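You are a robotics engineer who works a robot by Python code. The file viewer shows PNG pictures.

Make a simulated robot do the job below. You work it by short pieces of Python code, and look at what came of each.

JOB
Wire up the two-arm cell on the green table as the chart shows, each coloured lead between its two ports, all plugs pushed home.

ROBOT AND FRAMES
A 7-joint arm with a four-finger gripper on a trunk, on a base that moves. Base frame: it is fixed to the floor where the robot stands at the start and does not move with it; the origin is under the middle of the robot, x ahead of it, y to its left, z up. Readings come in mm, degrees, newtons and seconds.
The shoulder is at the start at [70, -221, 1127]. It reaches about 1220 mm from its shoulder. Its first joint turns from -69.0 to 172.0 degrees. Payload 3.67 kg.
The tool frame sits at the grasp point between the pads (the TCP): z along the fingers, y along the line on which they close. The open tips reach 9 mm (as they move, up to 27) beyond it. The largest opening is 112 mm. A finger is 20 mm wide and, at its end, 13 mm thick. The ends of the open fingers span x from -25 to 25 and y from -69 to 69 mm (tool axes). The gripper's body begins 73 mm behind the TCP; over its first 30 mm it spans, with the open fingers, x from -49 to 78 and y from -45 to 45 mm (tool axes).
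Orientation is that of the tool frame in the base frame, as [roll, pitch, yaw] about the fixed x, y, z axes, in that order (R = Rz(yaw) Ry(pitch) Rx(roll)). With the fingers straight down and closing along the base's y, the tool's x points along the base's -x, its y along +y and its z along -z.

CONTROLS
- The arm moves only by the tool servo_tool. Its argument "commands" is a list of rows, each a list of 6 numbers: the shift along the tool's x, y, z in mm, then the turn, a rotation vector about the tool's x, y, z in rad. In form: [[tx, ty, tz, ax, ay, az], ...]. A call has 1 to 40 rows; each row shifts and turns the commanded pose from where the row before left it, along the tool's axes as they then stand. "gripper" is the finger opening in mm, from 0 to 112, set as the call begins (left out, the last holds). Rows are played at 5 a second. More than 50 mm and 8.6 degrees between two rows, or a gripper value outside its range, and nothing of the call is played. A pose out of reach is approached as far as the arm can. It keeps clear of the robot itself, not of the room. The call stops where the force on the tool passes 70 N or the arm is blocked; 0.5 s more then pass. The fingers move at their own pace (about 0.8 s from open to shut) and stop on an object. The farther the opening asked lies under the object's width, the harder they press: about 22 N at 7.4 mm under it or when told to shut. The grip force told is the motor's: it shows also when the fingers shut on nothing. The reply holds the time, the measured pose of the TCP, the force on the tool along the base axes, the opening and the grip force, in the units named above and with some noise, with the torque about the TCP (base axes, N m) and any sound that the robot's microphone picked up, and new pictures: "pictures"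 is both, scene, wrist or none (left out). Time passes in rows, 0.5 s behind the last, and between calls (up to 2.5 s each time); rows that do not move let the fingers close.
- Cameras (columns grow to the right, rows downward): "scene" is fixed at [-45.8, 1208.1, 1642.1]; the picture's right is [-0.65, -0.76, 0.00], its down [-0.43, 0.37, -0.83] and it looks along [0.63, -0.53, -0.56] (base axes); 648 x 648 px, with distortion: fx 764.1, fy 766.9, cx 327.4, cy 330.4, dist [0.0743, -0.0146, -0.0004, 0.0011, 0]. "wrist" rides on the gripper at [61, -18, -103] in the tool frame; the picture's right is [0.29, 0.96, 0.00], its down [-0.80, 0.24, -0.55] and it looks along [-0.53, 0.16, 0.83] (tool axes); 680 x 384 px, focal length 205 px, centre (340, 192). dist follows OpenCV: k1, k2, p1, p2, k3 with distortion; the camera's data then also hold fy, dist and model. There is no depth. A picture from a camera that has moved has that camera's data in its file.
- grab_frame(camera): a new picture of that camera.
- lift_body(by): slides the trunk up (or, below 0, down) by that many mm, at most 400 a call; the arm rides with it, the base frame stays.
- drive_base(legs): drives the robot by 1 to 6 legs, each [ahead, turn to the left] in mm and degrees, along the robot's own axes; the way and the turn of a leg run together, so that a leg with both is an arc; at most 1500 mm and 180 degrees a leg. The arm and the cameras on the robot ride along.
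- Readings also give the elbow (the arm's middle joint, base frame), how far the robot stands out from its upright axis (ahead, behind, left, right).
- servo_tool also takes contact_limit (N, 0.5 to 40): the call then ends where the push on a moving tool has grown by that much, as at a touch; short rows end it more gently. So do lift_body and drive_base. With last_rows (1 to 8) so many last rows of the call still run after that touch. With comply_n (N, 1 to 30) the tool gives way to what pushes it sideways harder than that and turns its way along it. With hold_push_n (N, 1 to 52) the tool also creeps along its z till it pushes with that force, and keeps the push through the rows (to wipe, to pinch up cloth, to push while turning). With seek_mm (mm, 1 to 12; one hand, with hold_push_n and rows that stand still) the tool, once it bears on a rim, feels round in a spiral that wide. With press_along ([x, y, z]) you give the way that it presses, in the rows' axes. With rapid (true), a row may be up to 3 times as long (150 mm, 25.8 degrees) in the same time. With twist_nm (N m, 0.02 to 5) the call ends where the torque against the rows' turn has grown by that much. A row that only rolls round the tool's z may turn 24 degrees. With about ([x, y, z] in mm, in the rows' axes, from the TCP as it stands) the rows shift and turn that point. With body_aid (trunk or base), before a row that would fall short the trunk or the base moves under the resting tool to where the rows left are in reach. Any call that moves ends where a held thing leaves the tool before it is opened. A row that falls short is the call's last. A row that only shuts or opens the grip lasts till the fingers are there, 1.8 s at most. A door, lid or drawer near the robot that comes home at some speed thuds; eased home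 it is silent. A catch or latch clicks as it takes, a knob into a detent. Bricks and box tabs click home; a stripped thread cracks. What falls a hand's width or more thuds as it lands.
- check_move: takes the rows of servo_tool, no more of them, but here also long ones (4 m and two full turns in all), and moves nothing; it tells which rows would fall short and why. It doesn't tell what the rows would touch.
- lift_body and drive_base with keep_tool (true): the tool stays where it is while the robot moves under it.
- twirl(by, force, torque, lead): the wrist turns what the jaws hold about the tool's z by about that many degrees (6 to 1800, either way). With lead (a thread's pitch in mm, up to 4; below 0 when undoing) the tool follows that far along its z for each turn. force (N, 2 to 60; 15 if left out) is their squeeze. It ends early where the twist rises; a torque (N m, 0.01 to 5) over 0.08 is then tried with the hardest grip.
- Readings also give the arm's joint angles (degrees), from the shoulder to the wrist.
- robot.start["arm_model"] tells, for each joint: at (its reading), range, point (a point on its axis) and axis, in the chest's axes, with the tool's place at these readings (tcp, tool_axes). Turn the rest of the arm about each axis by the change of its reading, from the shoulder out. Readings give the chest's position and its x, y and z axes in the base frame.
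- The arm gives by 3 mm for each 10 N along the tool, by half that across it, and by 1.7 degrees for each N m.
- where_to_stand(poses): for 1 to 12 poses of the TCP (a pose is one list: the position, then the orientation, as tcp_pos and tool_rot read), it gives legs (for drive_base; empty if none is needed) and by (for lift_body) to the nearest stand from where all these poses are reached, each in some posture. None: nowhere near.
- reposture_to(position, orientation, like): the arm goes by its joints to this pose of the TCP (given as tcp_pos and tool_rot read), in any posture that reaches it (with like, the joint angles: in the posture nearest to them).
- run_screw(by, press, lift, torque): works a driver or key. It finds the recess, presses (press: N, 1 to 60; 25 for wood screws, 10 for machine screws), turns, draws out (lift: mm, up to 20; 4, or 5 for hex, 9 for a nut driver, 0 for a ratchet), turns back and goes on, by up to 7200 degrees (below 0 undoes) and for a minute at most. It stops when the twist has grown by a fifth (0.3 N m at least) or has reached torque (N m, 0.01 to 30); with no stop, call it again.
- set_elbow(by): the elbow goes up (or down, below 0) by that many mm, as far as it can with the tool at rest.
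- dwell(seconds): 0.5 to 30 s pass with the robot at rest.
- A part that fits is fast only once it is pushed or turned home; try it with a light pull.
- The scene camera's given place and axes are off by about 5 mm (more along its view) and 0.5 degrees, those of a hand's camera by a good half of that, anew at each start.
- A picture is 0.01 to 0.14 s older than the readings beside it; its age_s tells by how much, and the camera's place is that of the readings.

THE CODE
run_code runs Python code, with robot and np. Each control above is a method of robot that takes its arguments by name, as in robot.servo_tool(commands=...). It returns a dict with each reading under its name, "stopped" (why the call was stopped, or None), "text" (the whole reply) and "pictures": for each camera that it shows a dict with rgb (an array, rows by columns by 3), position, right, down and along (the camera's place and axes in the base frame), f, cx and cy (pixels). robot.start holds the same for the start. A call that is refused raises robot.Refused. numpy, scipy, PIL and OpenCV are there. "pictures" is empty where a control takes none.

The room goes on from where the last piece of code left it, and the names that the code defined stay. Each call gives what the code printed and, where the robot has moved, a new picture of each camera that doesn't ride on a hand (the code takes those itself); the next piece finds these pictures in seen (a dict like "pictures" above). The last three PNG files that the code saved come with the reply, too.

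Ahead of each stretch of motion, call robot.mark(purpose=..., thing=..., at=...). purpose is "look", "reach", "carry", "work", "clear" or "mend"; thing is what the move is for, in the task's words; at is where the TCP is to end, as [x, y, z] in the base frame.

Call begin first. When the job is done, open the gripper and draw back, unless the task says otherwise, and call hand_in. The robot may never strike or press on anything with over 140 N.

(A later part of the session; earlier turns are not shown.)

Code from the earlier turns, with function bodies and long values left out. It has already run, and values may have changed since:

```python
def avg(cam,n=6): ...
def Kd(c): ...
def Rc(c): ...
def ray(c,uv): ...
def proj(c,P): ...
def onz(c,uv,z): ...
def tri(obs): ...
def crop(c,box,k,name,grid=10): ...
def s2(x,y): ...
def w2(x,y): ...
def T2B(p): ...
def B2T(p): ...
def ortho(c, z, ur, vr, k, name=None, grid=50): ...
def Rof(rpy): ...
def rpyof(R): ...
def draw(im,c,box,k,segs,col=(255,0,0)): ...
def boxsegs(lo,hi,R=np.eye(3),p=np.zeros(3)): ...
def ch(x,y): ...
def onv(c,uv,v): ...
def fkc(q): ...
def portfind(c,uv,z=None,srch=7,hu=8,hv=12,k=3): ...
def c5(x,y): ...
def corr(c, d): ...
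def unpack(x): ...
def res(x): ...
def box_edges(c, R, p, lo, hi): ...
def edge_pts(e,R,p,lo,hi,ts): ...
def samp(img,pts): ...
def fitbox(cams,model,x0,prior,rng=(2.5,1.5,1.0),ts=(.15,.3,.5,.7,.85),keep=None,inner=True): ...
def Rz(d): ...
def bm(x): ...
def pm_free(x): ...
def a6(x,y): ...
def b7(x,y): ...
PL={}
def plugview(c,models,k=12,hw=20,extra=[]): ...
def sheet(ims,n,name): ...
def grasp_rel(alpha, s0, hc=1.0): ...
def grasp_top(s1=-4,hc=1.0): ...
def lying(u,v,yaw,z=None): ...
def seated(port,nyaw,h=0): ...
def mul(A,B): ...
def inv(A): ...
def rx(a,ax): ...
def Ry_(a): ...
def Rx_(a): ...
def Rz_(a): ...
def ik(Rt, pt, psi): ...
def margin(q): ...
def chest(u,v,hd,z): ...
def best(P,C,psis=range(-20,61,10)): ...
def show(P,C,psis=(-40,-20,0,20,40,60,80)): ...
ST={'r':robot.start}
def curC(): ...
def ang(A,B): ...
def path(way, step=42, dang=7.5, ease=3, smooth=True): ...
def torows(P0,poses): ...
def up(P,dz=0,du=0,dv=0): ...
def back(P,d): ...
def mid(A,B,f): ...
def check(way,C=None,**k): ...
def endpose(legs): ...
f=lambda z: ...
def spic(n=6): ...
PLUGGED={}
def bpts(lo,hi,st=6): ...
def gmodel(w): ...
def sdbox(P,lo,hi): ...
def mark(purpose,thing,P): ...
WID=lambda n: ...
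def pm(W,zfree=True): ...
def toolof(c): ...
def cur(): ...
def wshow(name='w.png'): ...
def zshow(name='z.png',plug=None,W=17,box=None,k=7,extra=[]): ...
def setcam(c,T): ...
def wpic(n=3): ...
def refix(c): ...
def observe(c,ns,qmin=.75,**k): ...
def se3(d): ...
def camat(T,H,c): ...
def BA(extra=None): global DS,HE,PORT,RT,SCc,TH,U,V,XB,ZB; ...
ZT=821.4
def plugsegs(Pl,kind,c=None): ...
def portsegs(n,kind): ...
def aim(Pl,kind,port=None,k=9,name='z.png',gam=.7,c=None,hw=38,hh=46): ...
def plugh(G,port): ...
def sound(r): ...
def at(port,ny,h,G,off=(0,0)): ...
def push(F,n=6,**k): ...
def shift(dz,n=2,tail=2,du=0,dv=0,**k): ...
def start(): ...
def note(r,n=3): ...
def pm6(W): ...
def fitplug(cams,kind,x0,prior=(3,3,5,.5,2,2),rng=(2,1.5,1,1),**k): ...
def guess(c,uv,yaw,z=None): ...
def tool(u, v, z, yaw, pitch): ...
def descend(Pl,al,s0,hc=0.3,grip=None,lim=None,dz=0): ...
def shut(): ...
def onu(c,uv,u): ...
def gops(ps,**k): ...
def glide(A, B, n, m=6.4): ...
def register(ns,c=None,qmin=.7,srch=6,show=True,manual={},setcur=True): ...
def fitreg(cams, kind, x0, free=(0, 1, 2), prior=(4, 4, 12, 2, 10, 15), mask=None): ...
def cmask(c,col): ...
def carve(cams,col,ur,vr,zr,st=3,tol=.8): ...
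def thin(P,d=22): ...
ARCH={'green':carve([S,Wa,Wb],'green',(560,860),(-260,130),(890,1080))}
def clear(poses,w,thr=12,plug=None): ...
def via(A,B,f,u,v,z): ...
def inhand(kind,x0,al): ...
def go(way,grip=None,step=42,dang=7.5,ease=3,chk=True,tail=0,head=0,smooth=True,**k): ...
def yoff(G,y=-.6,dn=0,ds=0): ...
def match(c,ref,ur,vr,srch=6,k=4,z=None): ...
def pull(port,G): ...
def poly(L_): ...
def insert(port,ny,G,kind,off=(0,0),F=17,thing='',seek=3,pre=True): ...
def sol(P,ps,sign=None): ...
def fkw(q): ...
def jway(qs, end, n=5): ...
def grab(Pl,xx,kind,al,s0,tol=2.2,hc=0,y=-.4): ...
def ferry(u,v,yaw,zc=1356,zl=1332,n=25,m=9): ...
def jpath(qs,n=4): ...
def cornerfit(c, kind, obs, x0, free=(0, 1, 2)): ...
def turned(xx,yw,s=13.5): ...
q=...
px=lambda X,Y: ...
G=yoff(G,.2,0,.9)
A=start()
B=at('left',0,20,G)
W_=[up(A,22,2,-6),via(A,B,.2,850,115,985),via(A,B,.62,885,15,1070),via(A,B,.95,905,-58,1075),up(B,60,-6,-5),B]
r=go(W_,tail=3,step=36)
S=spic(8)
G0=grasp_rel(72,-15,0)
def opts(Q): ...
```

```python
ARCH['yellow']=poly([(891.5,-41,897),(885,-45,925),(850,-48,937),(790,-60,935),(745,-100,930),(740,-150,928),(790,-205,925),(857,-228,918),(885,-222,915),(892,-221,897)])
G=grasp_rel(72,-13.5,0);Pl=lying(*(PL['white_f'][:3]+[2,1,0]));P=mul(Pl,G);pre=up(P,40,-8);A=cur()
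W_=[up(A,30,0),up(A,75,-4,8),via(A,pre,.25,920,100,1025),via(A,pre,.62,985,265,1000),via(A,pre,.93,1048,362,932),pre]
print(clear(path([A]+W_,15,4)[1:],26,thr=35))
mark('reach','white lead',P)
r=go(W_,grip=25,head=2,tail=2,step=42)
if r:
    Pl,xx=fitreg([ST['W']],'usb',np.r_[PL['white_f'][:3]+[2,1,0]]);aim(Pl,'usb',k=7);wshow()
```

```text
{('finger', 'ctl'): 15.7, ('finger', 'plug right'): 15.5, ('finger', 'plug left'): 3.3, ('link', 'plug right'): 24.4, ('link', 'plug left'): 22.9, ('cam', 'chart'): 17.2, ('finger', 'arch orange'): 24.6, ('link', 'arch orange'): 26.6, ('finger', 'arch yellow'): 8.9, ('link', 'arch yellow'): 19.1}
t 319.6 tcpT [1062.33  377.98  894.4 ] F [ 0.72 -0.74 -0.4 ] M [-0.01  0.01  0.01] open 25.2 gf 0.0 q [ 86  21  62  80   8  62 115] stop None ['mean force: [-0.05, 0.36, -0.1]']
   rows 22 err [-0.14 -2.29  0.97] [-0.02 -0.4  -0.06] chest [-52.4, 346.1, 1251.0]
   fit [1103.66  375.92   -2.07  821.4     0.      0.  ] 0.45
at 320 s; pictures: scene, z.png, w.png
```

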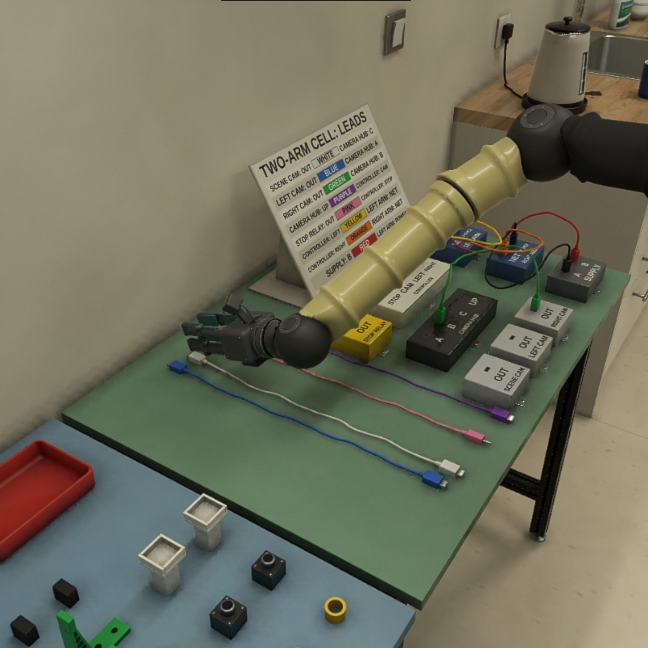

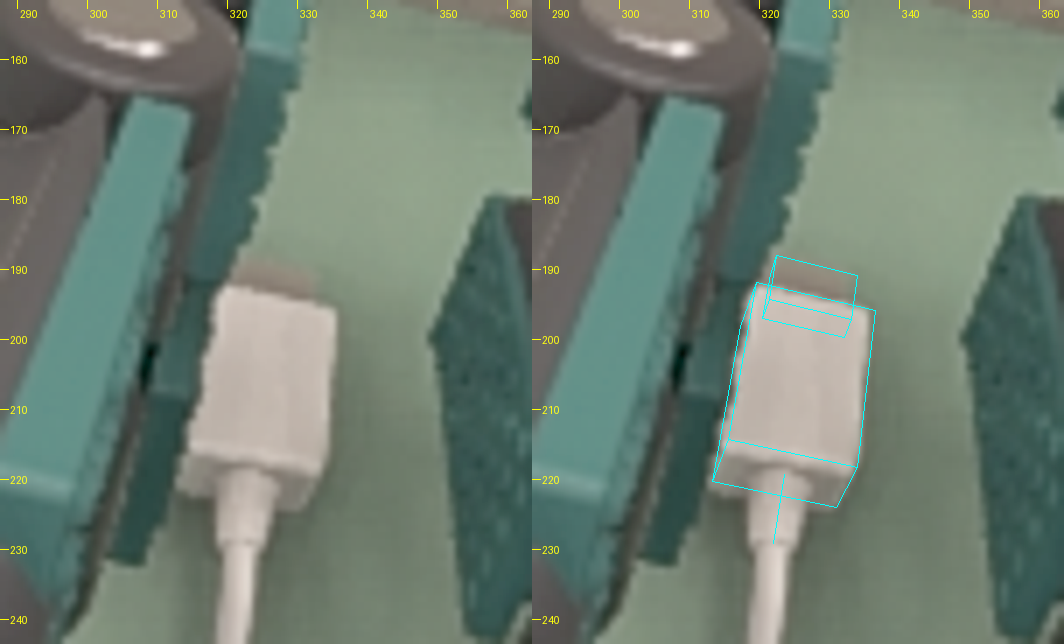

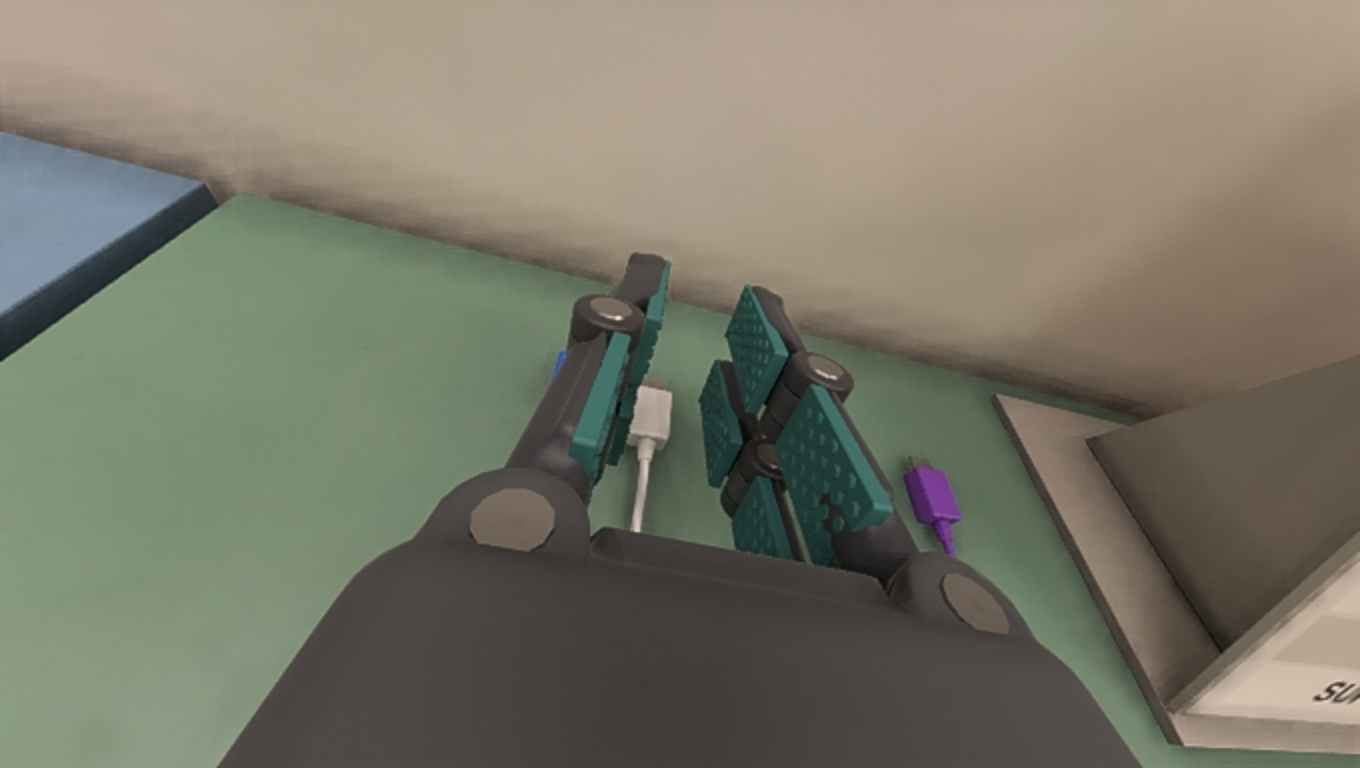

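```python
G=grab(Pl,xx,'usb',72,-13.5,y=0.2)
```

```text
t 321.3 tcpT [1072.89  377.34  853.1 ] F [ 0.13 -0.25 -0.3 ] M [ 0.04 -0.03 -0.03] open 25.2 gf 0.0 q [ 83  19  61  76   5  60 116] stop None ['mean force: [0.04, -0.27, 0.17]']
   rows 8 err [ 0.37  0.3  -0.33] [-0.34  0.   -0.34] chest [-52.5, 346.1, 1251.0]
   fit [1103.52  376.86   -2.01  821.4     0.      0.  ] 0.69
   corner in plug frame [-12.96  -0.92  -5.82] yaw off -0.3
t 322.1 tcpT [1071.47  378.18  852.4 ] F [-0.29  0.09  0.6 ] M [0.01 0.01 0.  ] open 18.0 gf 21.8 q [ 83  20  61  76   5  60 117] stop None ['mean force: [-0.13, 0.0, 0.19]']
at 322 s; pictures: scene, z0.png, z.png
```

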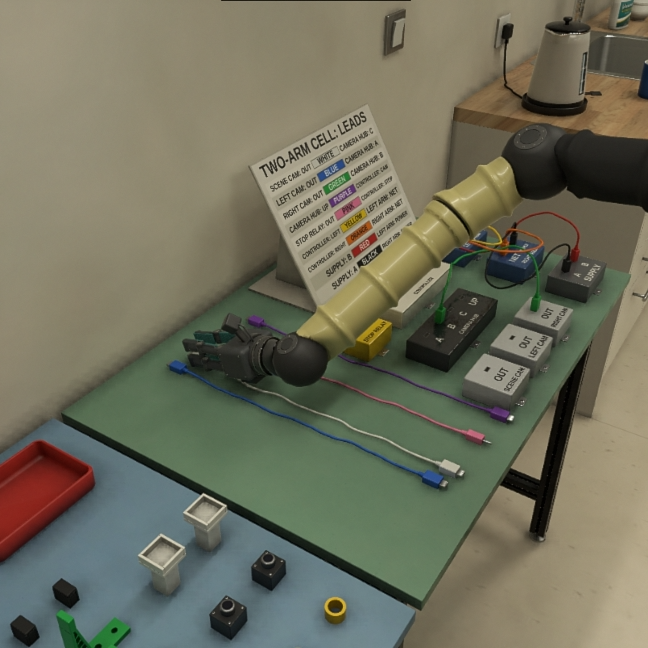

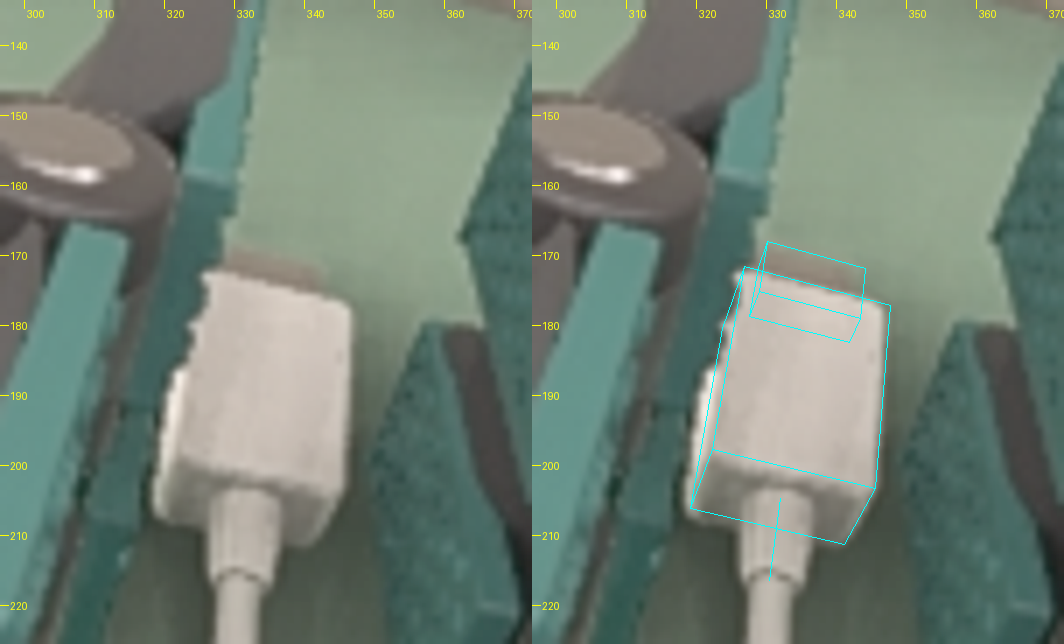

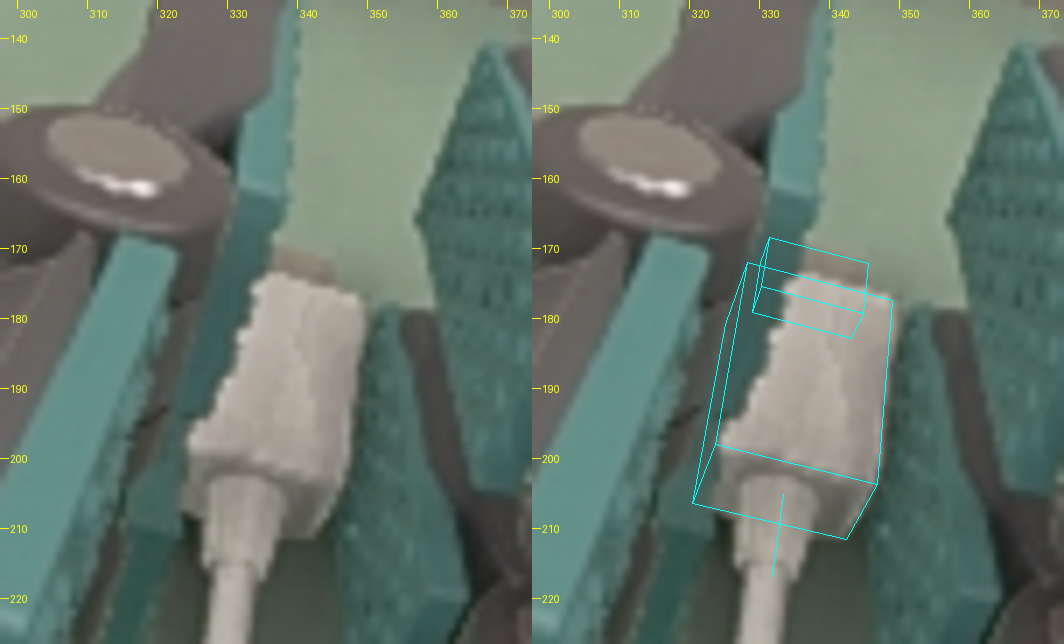

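```python
A=start();B=up(at('C',0,22,G),0,34);print(B2T(B[1]))
W_=[up(A,40,-2),via(A,B,.06,1070,368,1025),via(A,B,.4,975,245,1085),via(A,B,.85,865,85,1045),up(B,45,4,3),B]
print(clear(path([A]+W_,15,4)[2:],18,thr=25,plug=G))
mark('carry','white lead plug to CAMERA HUB C',at('C',0,1,G))
r=go(W_,tail=3,step=34)
if r:
    wshow();S=spic(6);crop(S,(340,230,540,500),4,'s.png');aim(mul(cur(),inv(G)),'usb','C',k=7)
```

```text
[821.81  33.64 912.83]
{('finger', 'ctl'): 19.5, ('finger', 'arch green'): 18.1, ('link', 'arch green'): 22.2}
t 327.9 tcpT [822.54  30.7  912.4 ] F [-0.07  0.12 -0.2 ] M [-0.01 -0.01 -0.02] open 18.0 gf 21.5 q [100  52  61  88 108  83  36] stop None ['mean force: [0.14, 0.24, -0.16]']
   rows 26 err [ 0.73 -2.94 -0.43] [-0.11  0.2  -0.33] chest [-52.9, 346.4, 1253.8]
at 328 s; pictures: scene, w.png, s.png, z.png
```

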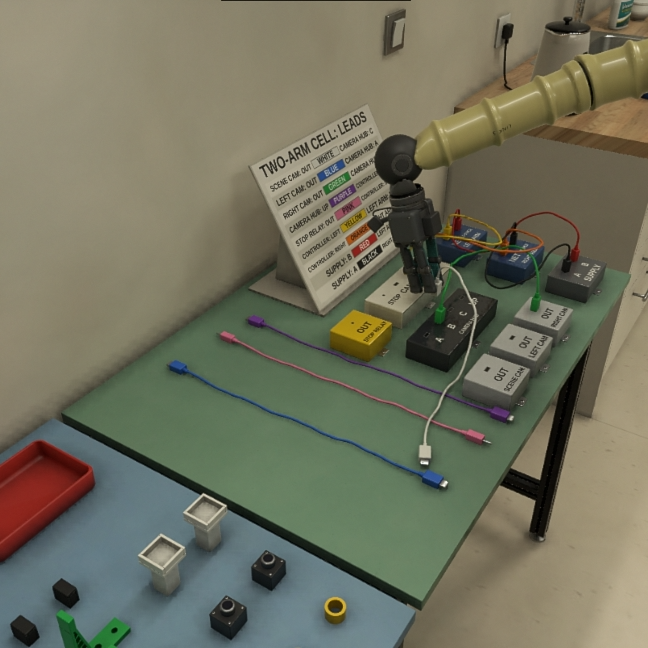

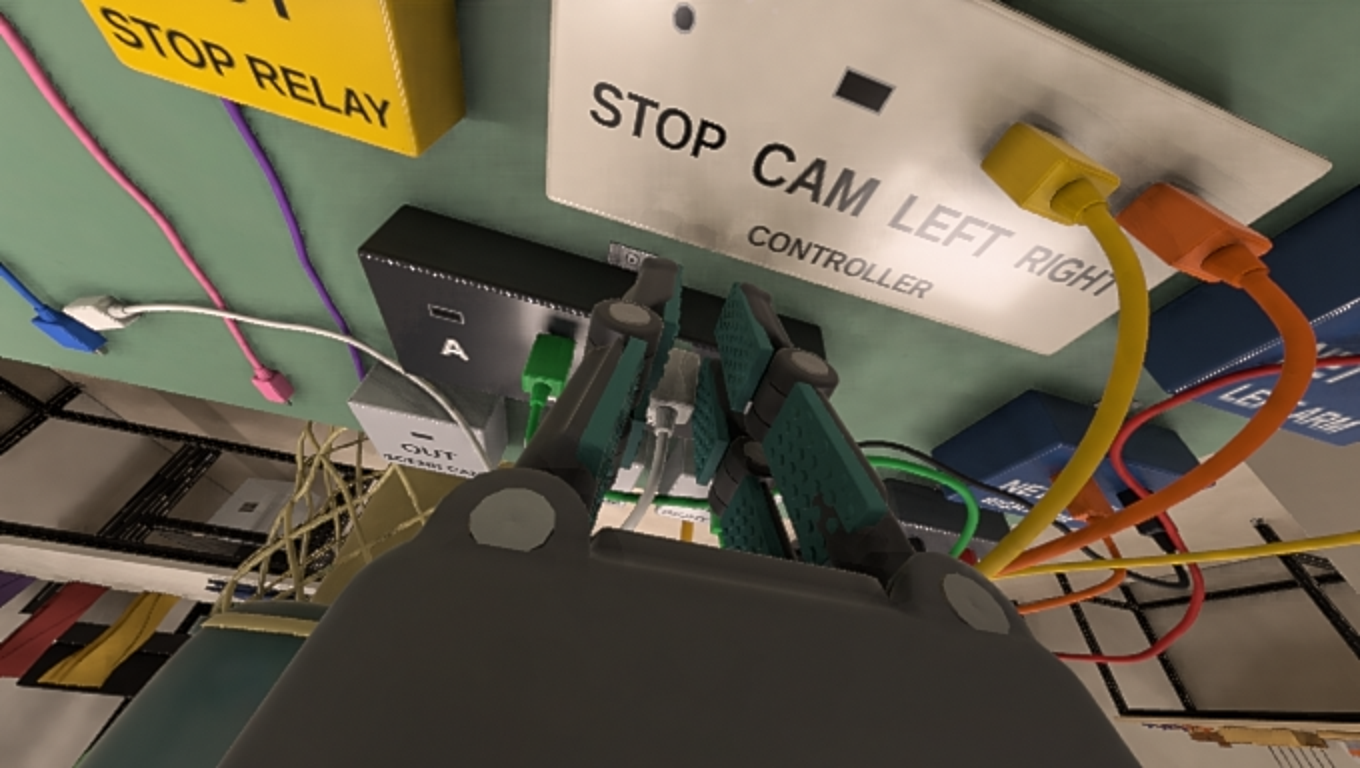

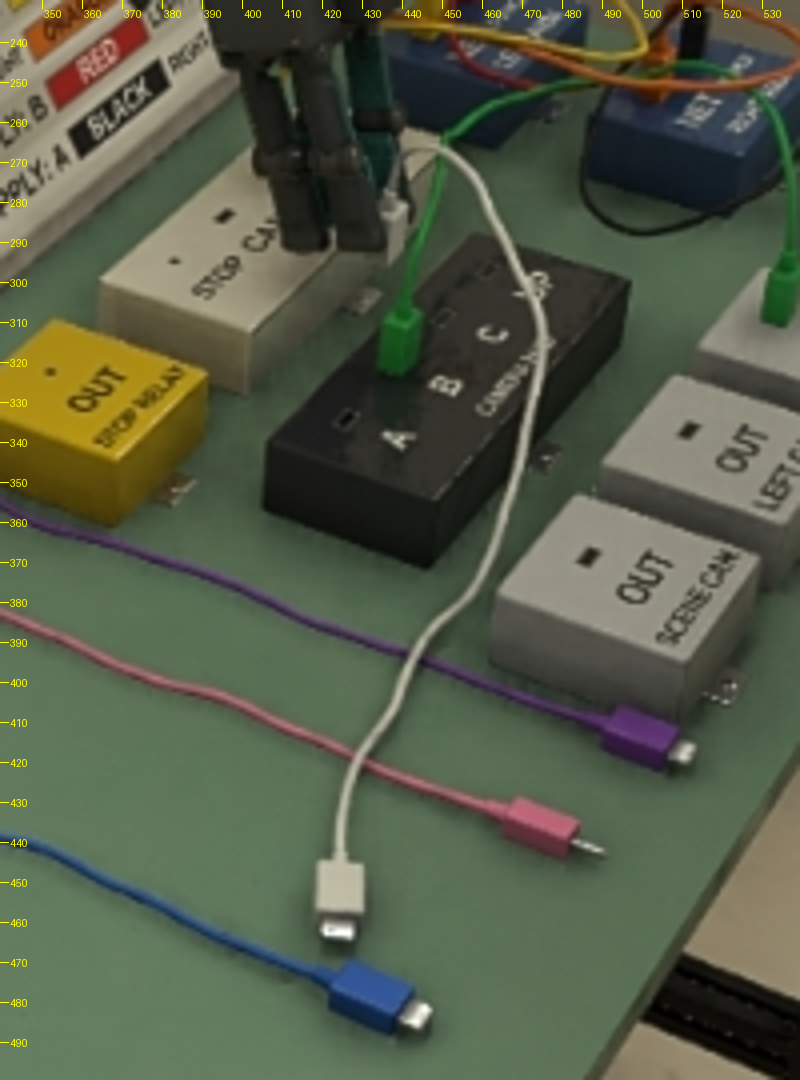

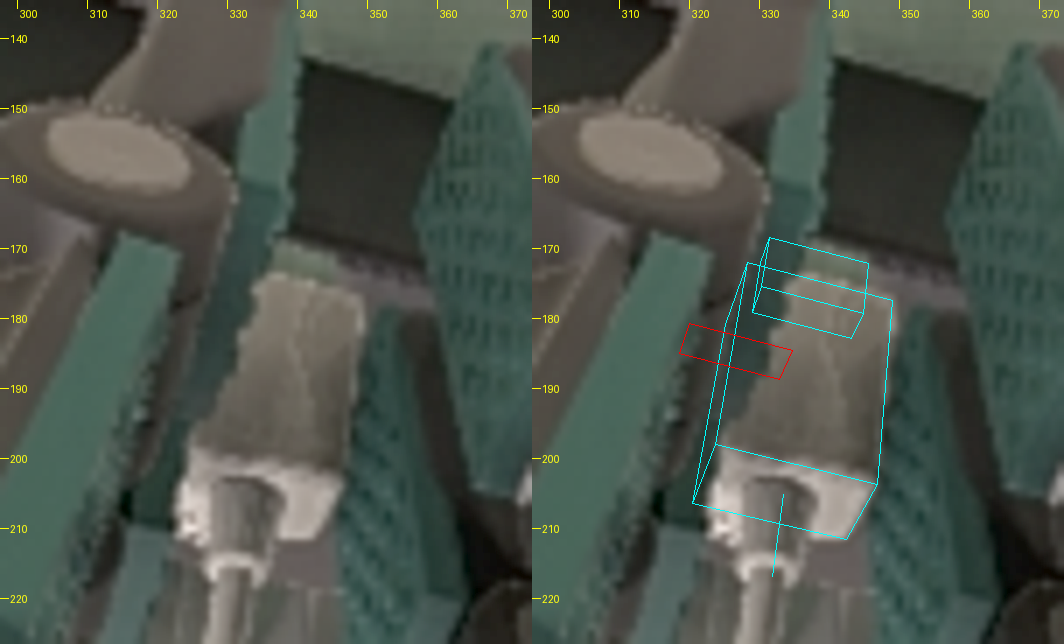

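```python
c=register(['stop','cam','A','scene'],srch=4)
r=go([up(at('C',0,16,G),0,12),at('C',0,13,G)],step=11,tail=2,ease=2)
c=register(['cam','A','scene'],srch=4)
aim(mul(cur(),inv(G)),'usb','C',k=7,gam=.55);wshow()
```

```text
stop [ 0.96 -1.62] 0.37 dropped
   cam [ 1.34 -1.28] 0.98 
   A [ 1.86 -1.74] 0.85 
   scene [ 3.37 -1.97] 0.98 
   correction [-1.22  1.36  0.45  0.02  0.07  0.02] res [ 0.   0.  -0.1 -0.1  0.   0.2]
t 329.5 tcpT [787.59  34.21 902.  ] F [ 0.29 -0.09  0.5 ] M [-0.02 -0.   -0.04] open 18.0 gf 21.7 q [100  54  60  94 107  81  39] stop None ['mean force: [0.53, 0.09, -0.06]']
   rows 7 err [-0.22  0.56 -1.83] [0.18 0.2  0.24] chest [-52.8, 346.4, 1253.8]
Traceback (most recent call last):
  File "code128", line 4, in <module>
    c=register(['cam','A','scene'],srch=4)
  File "code44", line 6, in register
    a,b=RIM[PK[n]];f_=portfind(c,PORT[n],srch=srch,hu=int(a/2+3),hv=int(b/2+3))
                      ~~~~~~~~^^^^^^^^^^^^^^^^^^^^^^^^^^^^^^^^^^^^^^^^^^^^^^^^^
  File "code5", line 22, in portfind
    _,i,j,q=best
    ^^^^^^^
ValueError: not enough values to unpack (expected 4, got 3)
at 330 s; pictures: scene, reg.png
```

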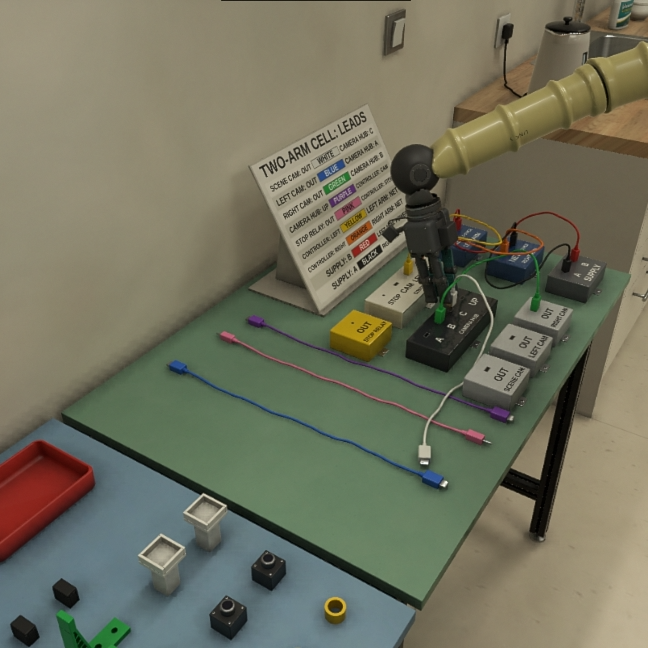

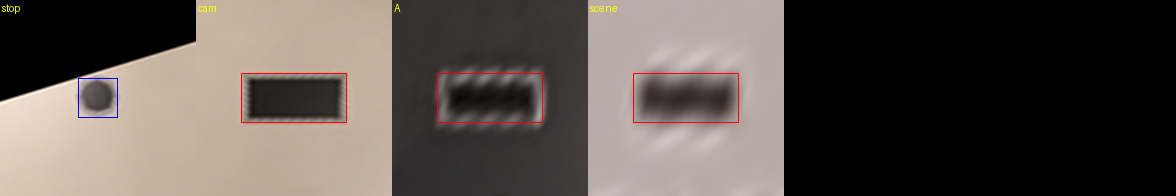

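```python
c=register(['A','scene'],srch=4)
aim(mul(cur(),inv(G)),'usb','C',k=7,gam=.55);wshow();plugh(G,'C')
```

```text
A [ 1.45 -1.21] 0.93 
   scene [ 3.5  -1.35] 0.97 
   correction [-0.32  0.67  0.75  0.03  0.09  0.16] res [-0.  -0.1  0.   0.2]
   plug face rel. port [-0.48  1.37 11.86]
at 330 s; pictures: reg.png, z.png, w.png
```

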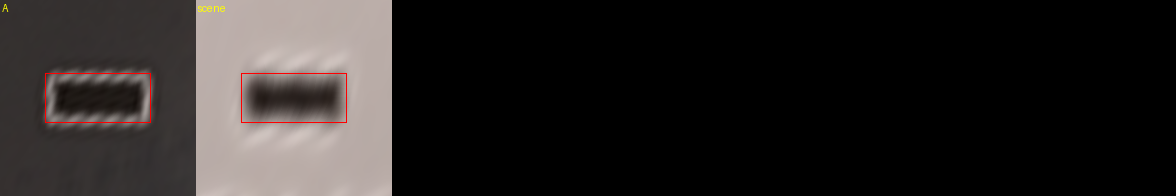

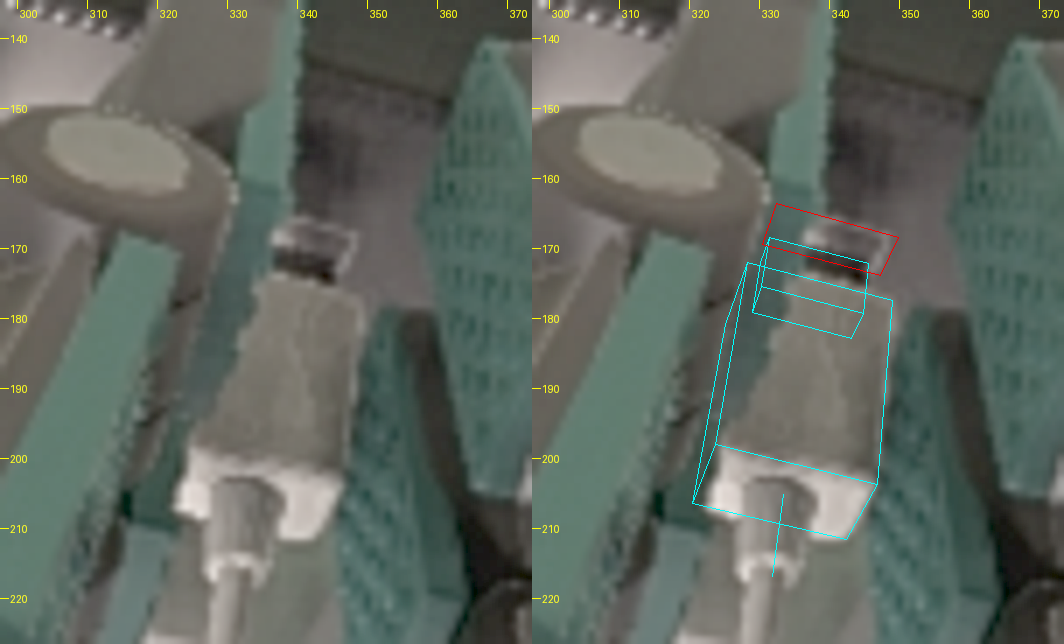

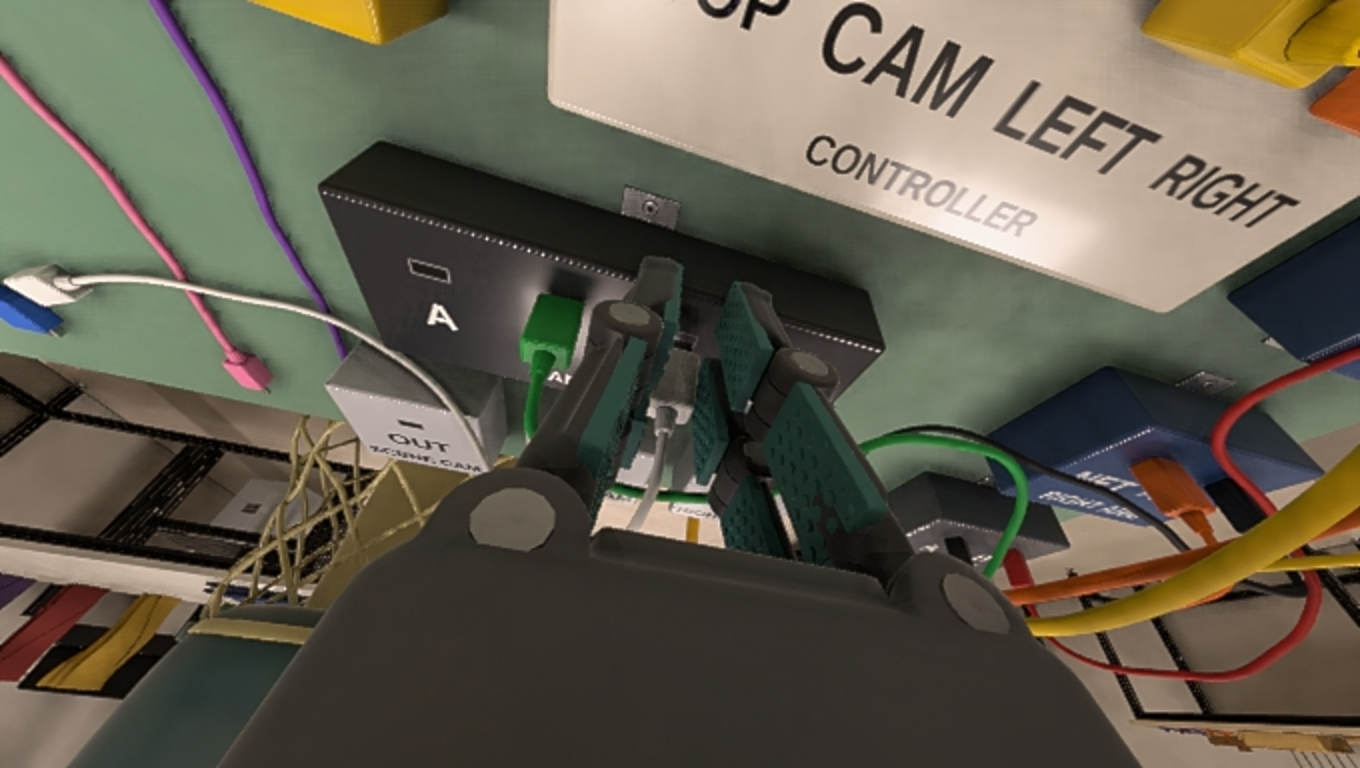

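```python
ok=insert('C',0,G,'usb',thing='white lead plug into CAMERA HUB C',pre=False)
aim(mul(cur(),inv(G)),'usb','C',k=7,gam=.55)
S=spic(8);crop(S,(380,250,540,500),4,'s.png')
Pl,xx=fitreg([S],'usb',[632,383,120,ZT]);aim(Pl,'usb',c=S,name='z1.png',k=12,hw=22,hh=20)
```

```text
t 333.6 tcpT [789.    32.96 888.7 ] F [-2.2   1.38 -0.2 ] M [ 0.01  0.04 -0.02] open 18.0 gf 21.7 q [ 99  53  59  91 109  83  36] stop stopped in row 3: it sank and bears again, or is held from two sides; the commanded pose is now the measured one ['mean force: [1.34, -0.84, 7.57]', 'the tool went since the first touch: [1.7, -0.2, -8.4]', 'heard: snap', 'stopped in row 3: it sank and bears again, or is held from two sides; the commanded pose is now the measured one']
   plug face rel. port [-0.58 -0.99 -0.52]
t 334.4 tcpT [788.78  32.92 888.8 ] F [-1.35  2.49 -6.5 ] M [ 0.1  -0.12 -0.04] open 18.0 gf 22.1 q [ 99  53  59  91 109  83  36] stop None ['mean force: [-1.86, 1.9, -6.61]']
   plug face rel. port [-0.75 -1.04 -0.47]
HOME
   fit [634.07 385.49 119.15 821.4    0.     0.  ] 0.43
at 334 s; pictures: scene, z.png, s.png, z1.png
```

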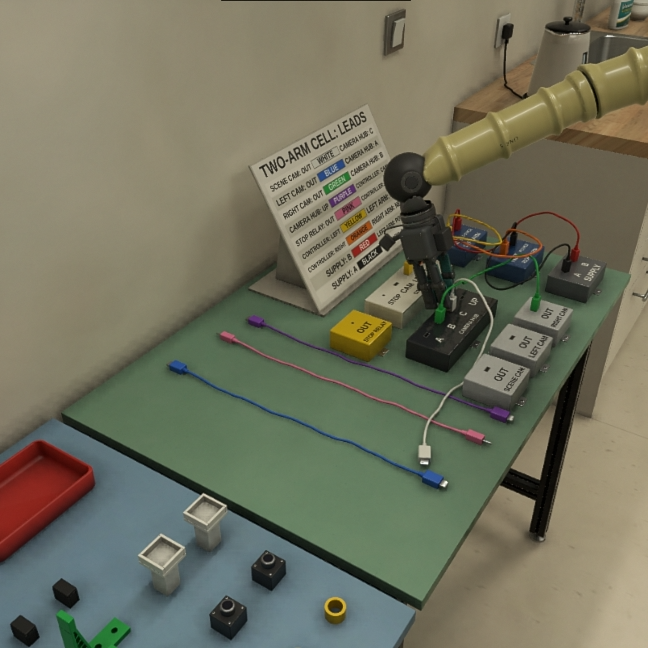

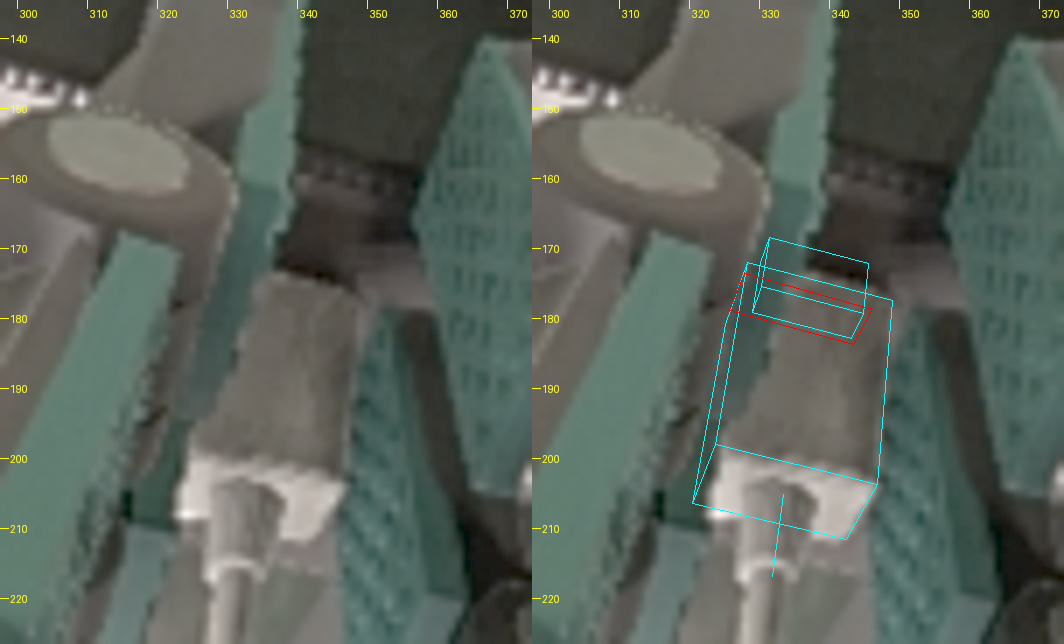

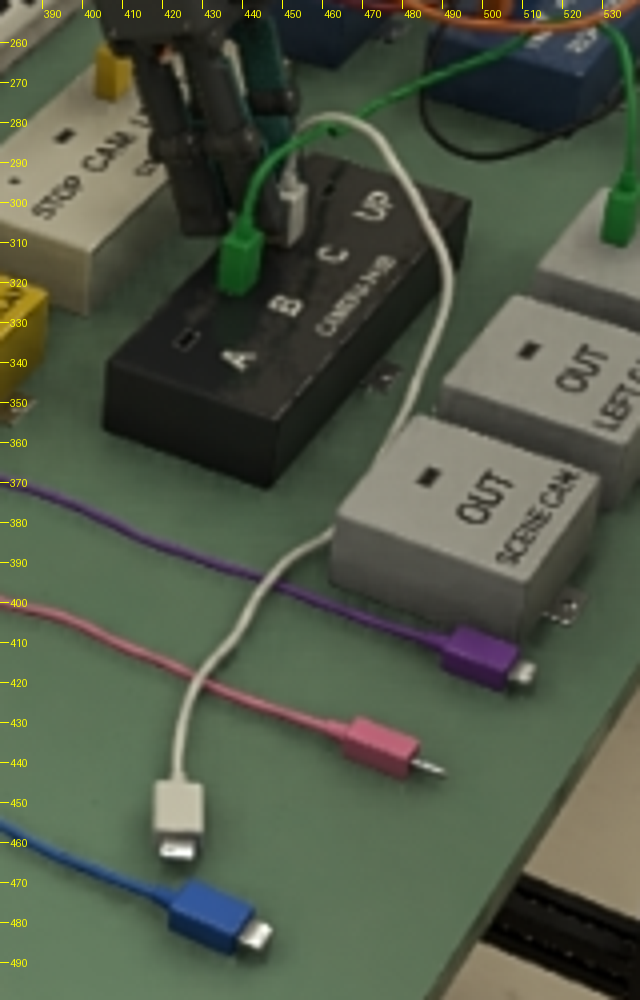

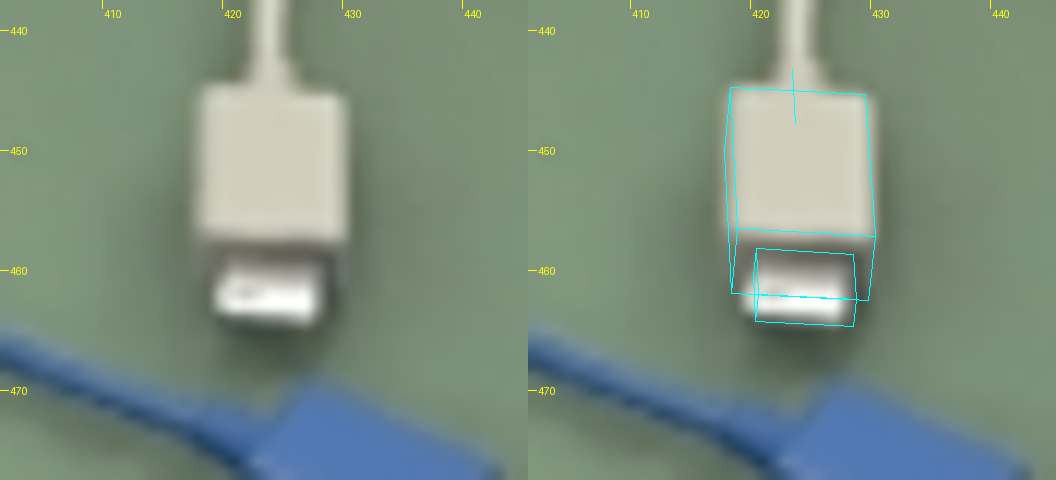

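```python
PLUGGED['C']='white';xx=np.array([634.6,385.5,118,ZT])
for yw in (118,126,132):
  for al in (72,70):
    P=mul(turned(xx,yw,17),grasp_rel(al,-17,0));print(yw,al,B2T(P[1]),clear([P],28,thr=25))
P=mul(turned(xx,126,17),grasp_rel(72,-17,0))
for ps in (20,40,55,70,80,90): print(ps,[None if (q:=sol(P,ps,s)) is None else q.round().astype(int).tolist() for s in(1,-1)])
```

```text
118 72 [650.88 354.89 853.43] {('finger', 'table'): 0.0, ('link', 'table'): 10.1, ('body', 'table'): 11.1, ('body', 'scene'): 20.7, ('wrist', 'hub'): 7.8}
118 70 [650.35 355.89 854.02] {('finger', 'table'): 0.0, ('link', 'table'): 11.3, ('body', 'table'): 15.0, ('body', 'scene'): 22.2, ('wrist', 'hub'): 15.8}
126 72 [652.97 356.2  853.43] {('finger', 'table'): 0.0, ('link', 'table'): 10.1, ('body', 'table'): 11.1, ('wrist', 'hub'): 10.0}
126 70 [652.3  357.11 854.02] {('finger', 'table'): 0.0, ('link', 'table'): 11.3, ('body', 'table'): 15.0, ('wrist', 'hub'): 18.5}
132 72 [654.4  357.36 853.43] {('finger', 'table'): 0.0, ('link', 'table'): 10.1, ('body', 'table'): 11.1, ('wrist', 'relay'): 18.0, ('wrist', 'hub'): 16.9}
132 70 [653.65 358.2  854.02] {('finger', 'table'): 0.0, ('link', 'table'): 11.3, ('body', 'table'): 15.0, ('wrist', 'hub'): 24.7}
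20 [[107, 15, 14, 97, -140, 67, -159], [107, 15, 14, 97, 40, -67, 21]]
40 [[101, 28, 30, 97, -160, 59, -144], [101, 28, 30, 97, 20, -59, 36]]
55 [[93, 37, 45, 97, -176, 57, -130], [93, 37, 45, 97, 4, -57, 50]]
70 [[82, 43, 63, 97, 167, 58, -117], [82, 43, 63, 97, -13, -58, 63]]
80 [[73, 46, 76, 97, 156, 60, -108], [73, 46, 76, 97, -24, -60, 72]]
90 [[62, 47, 91, 97, 146, 64, -100], [62, 47, 91, 97, -34, -64, 80]]
at 334 s; pictures: none, as the robot has not moved
```

```python
Pp=mul(turned(xx,126,17),grasp_rel(72,-17,0));pre=back(up(Pp,42),6);A=cur()
P1=up(A,95,10,4);qa=sol(P1,62,1);qe=sol(up(pre,55),80,1);print(qa.round(),qe.round())
W_=[up(A,32,5),P1]+jpath([qa,qe],6)[1:]+[pre]
print(np.array([B2T(w[1]) for w in W_]).round(0).tolist())
ps=path([A]+W_,42,8);print(len(ps),clear(path([A]+W_,15,4)[4:],28,thr=30));t=robot.check_move(commands=torows(A,ps))['text'];print(t)
if t.startswith('every') and min(B2T(w[1])[2] for w in W_[1:-3])>965:
    mark('reach','second plug of the white lead',Pp)
    r=go(W_,grip=27,head=2,tail=2,dang=8)
    if r: Pl,xx=fitreg([ST['W']],'usb',xx);aim(Pl,'usb',k=7);wshow()
```

```text
[114.  50.  47.  92. 119.  83.  34.] [  81.   49.   75.  103.  159.   61. -103.]
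[[794.0, 33.0, 921.0], [799.0, 37.0, 984.0], [748.0, 163.0, 941.0], [721.0, 220.0, 934.0], [696.0, 270.0, 934.0], [674.0, 314.0, 941.0], [656.0, 351.0, 952.0], [656.0, 352.0, 897.0]]
25 {('finger', 'plug C'): 28.1, ('finger', 'plug B'): 21.7, ('finger', 'arch green'): 0.8}
every row is in reach
at 334 s; pictures: scene
```

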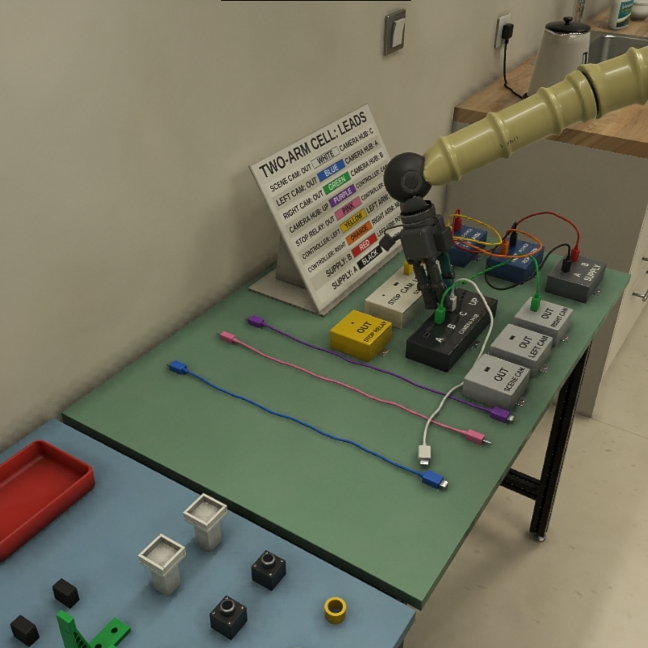

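```python
J=jpath([qa,qe],6)
W_=[up(A,32,5),P1]+[up(w,d) for w,d in zip(J[1:],(62,62,48,25,0))]+[pre]
ps=path([A]+W_,42,8);print(len(ps),clear(path([A]+W_,15,4)[6:],28,thr=30))
mark('reach','second plug of the white lead',Pp)
r=go(W_,grip=27,head=2,tail=2,dang=8)
if r: Pl,xx=fitreg([ST['W']],'usb',xx);aim(Pl,'usb',k=7);wshow()
```

```text
25 {('finger', 'arch green'): 24.7}
t 341.0 tcpT [655.86 352.96 900.3 ] F [-0.1   0.03 -0.7 ] M [ 0.01 -0.    0.02] open 27.1 gf 0.0 q [ 62  48  95  99 144  66 -95] stop None ['mean force: [-0.28, 0.0, -0.54]']
   rows 29 err [-0.46  1.38  3.02] [0.27 0.1  0.14] chest [-53.1, 346.6, 1254.2]
   fit [633.37 387.27 116.83 821.4    0.     0.  ] 0.63
at 341 s; pictures: scene, z.png, w.png
```

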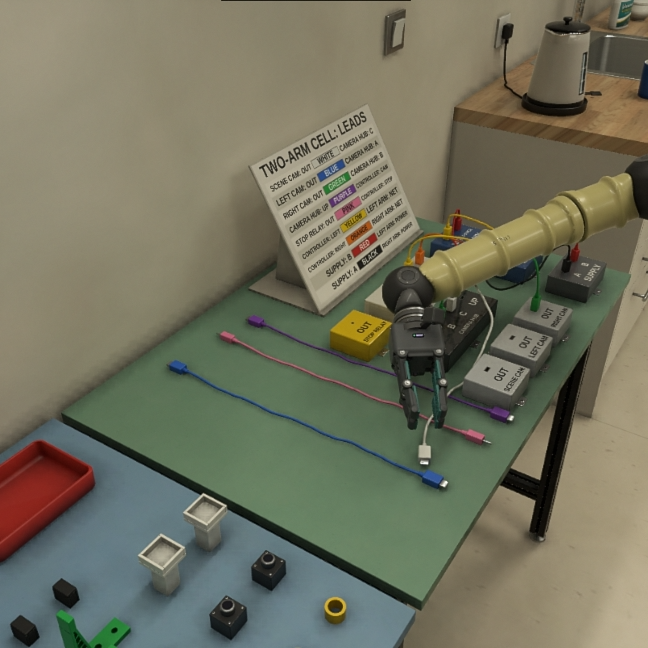

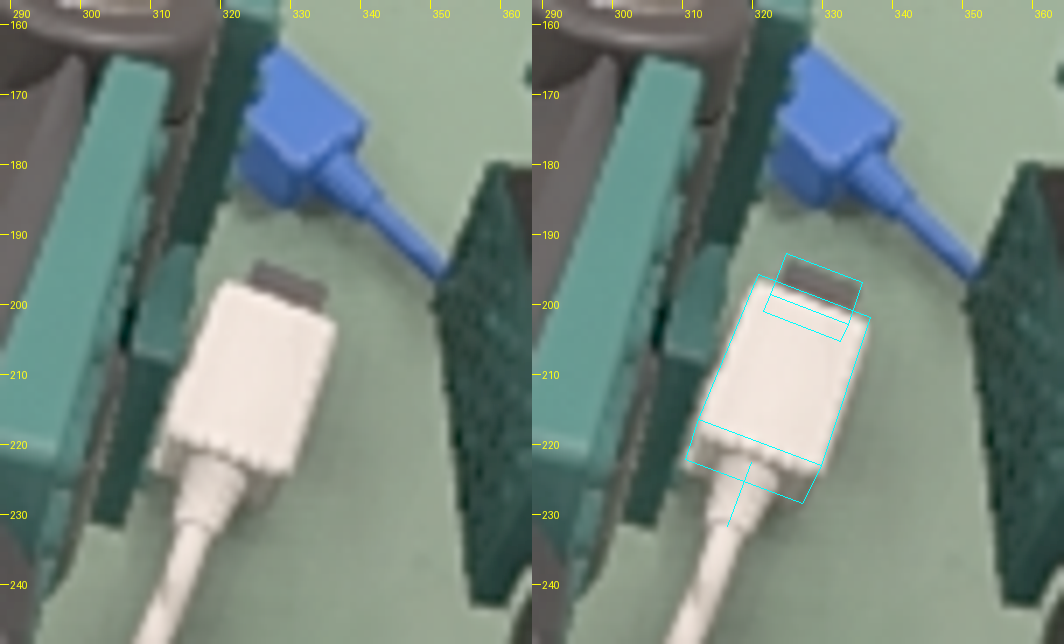

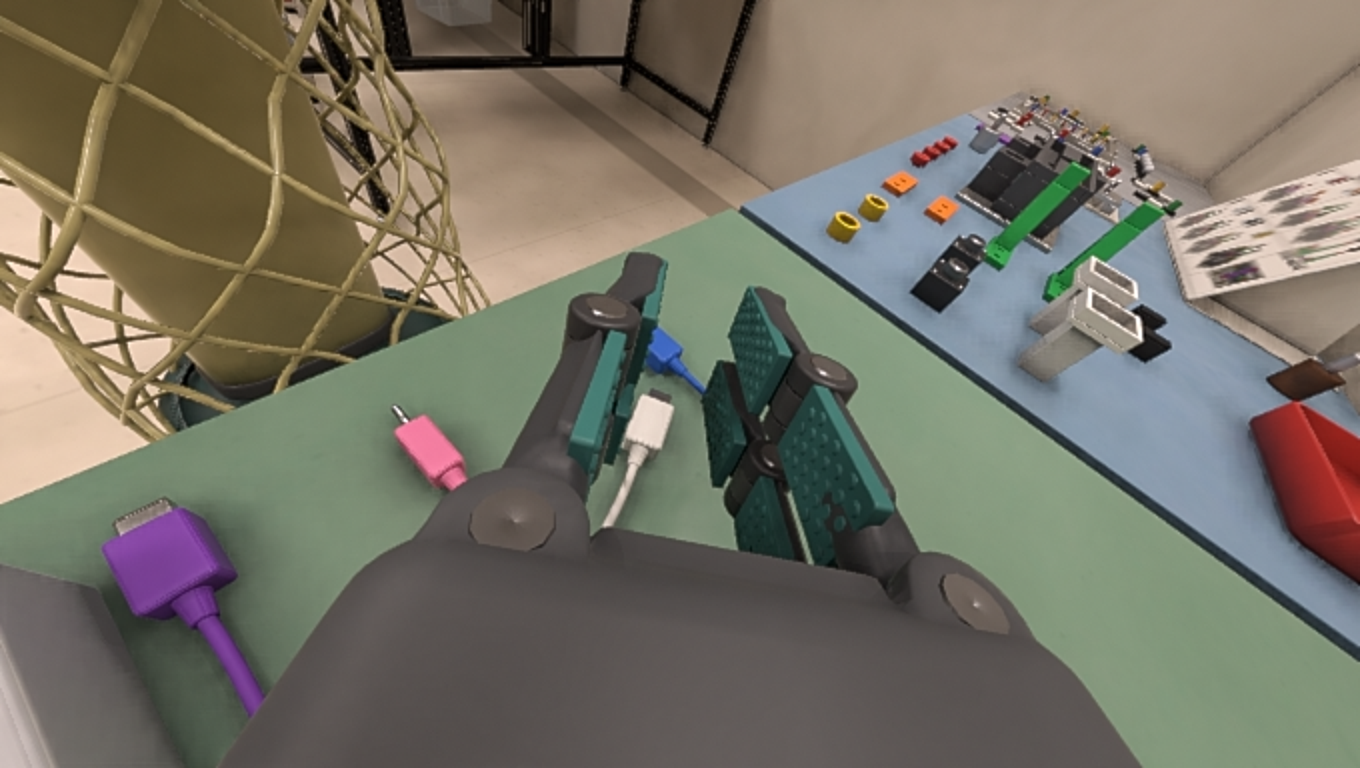

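```python
xx[:2]+=[.2,-.4]
G=grab(turned(xx,124,17),xx,'usb',72,-17,y=0.2,tol=1.8)
```

```text
t 342.7 tcpT [653.61 356.65 856.  ] F [ 0.1  -1.07 -0.9 ] M [-0.02  0.01 -0.02] open 27.1 gf 0.1 q [ 59  47  95  98 144  63 -98] stop None ['mean force: [-0.18, -0.11, -0.47]']
   rows 8 err [ 2.5  -0.41  2.57] [0.16 0.   0.08] chest [-53.2, 346.6, 1254.2]
   fit [634.04 392.43 118.34 821.4    0.     0.  ] 1.03
   corner in plug frame [-23.21   1.61  -2.93] yaw off 5.8
NOT CLOSED
at 343 s; pictures: scene, z0.png
```

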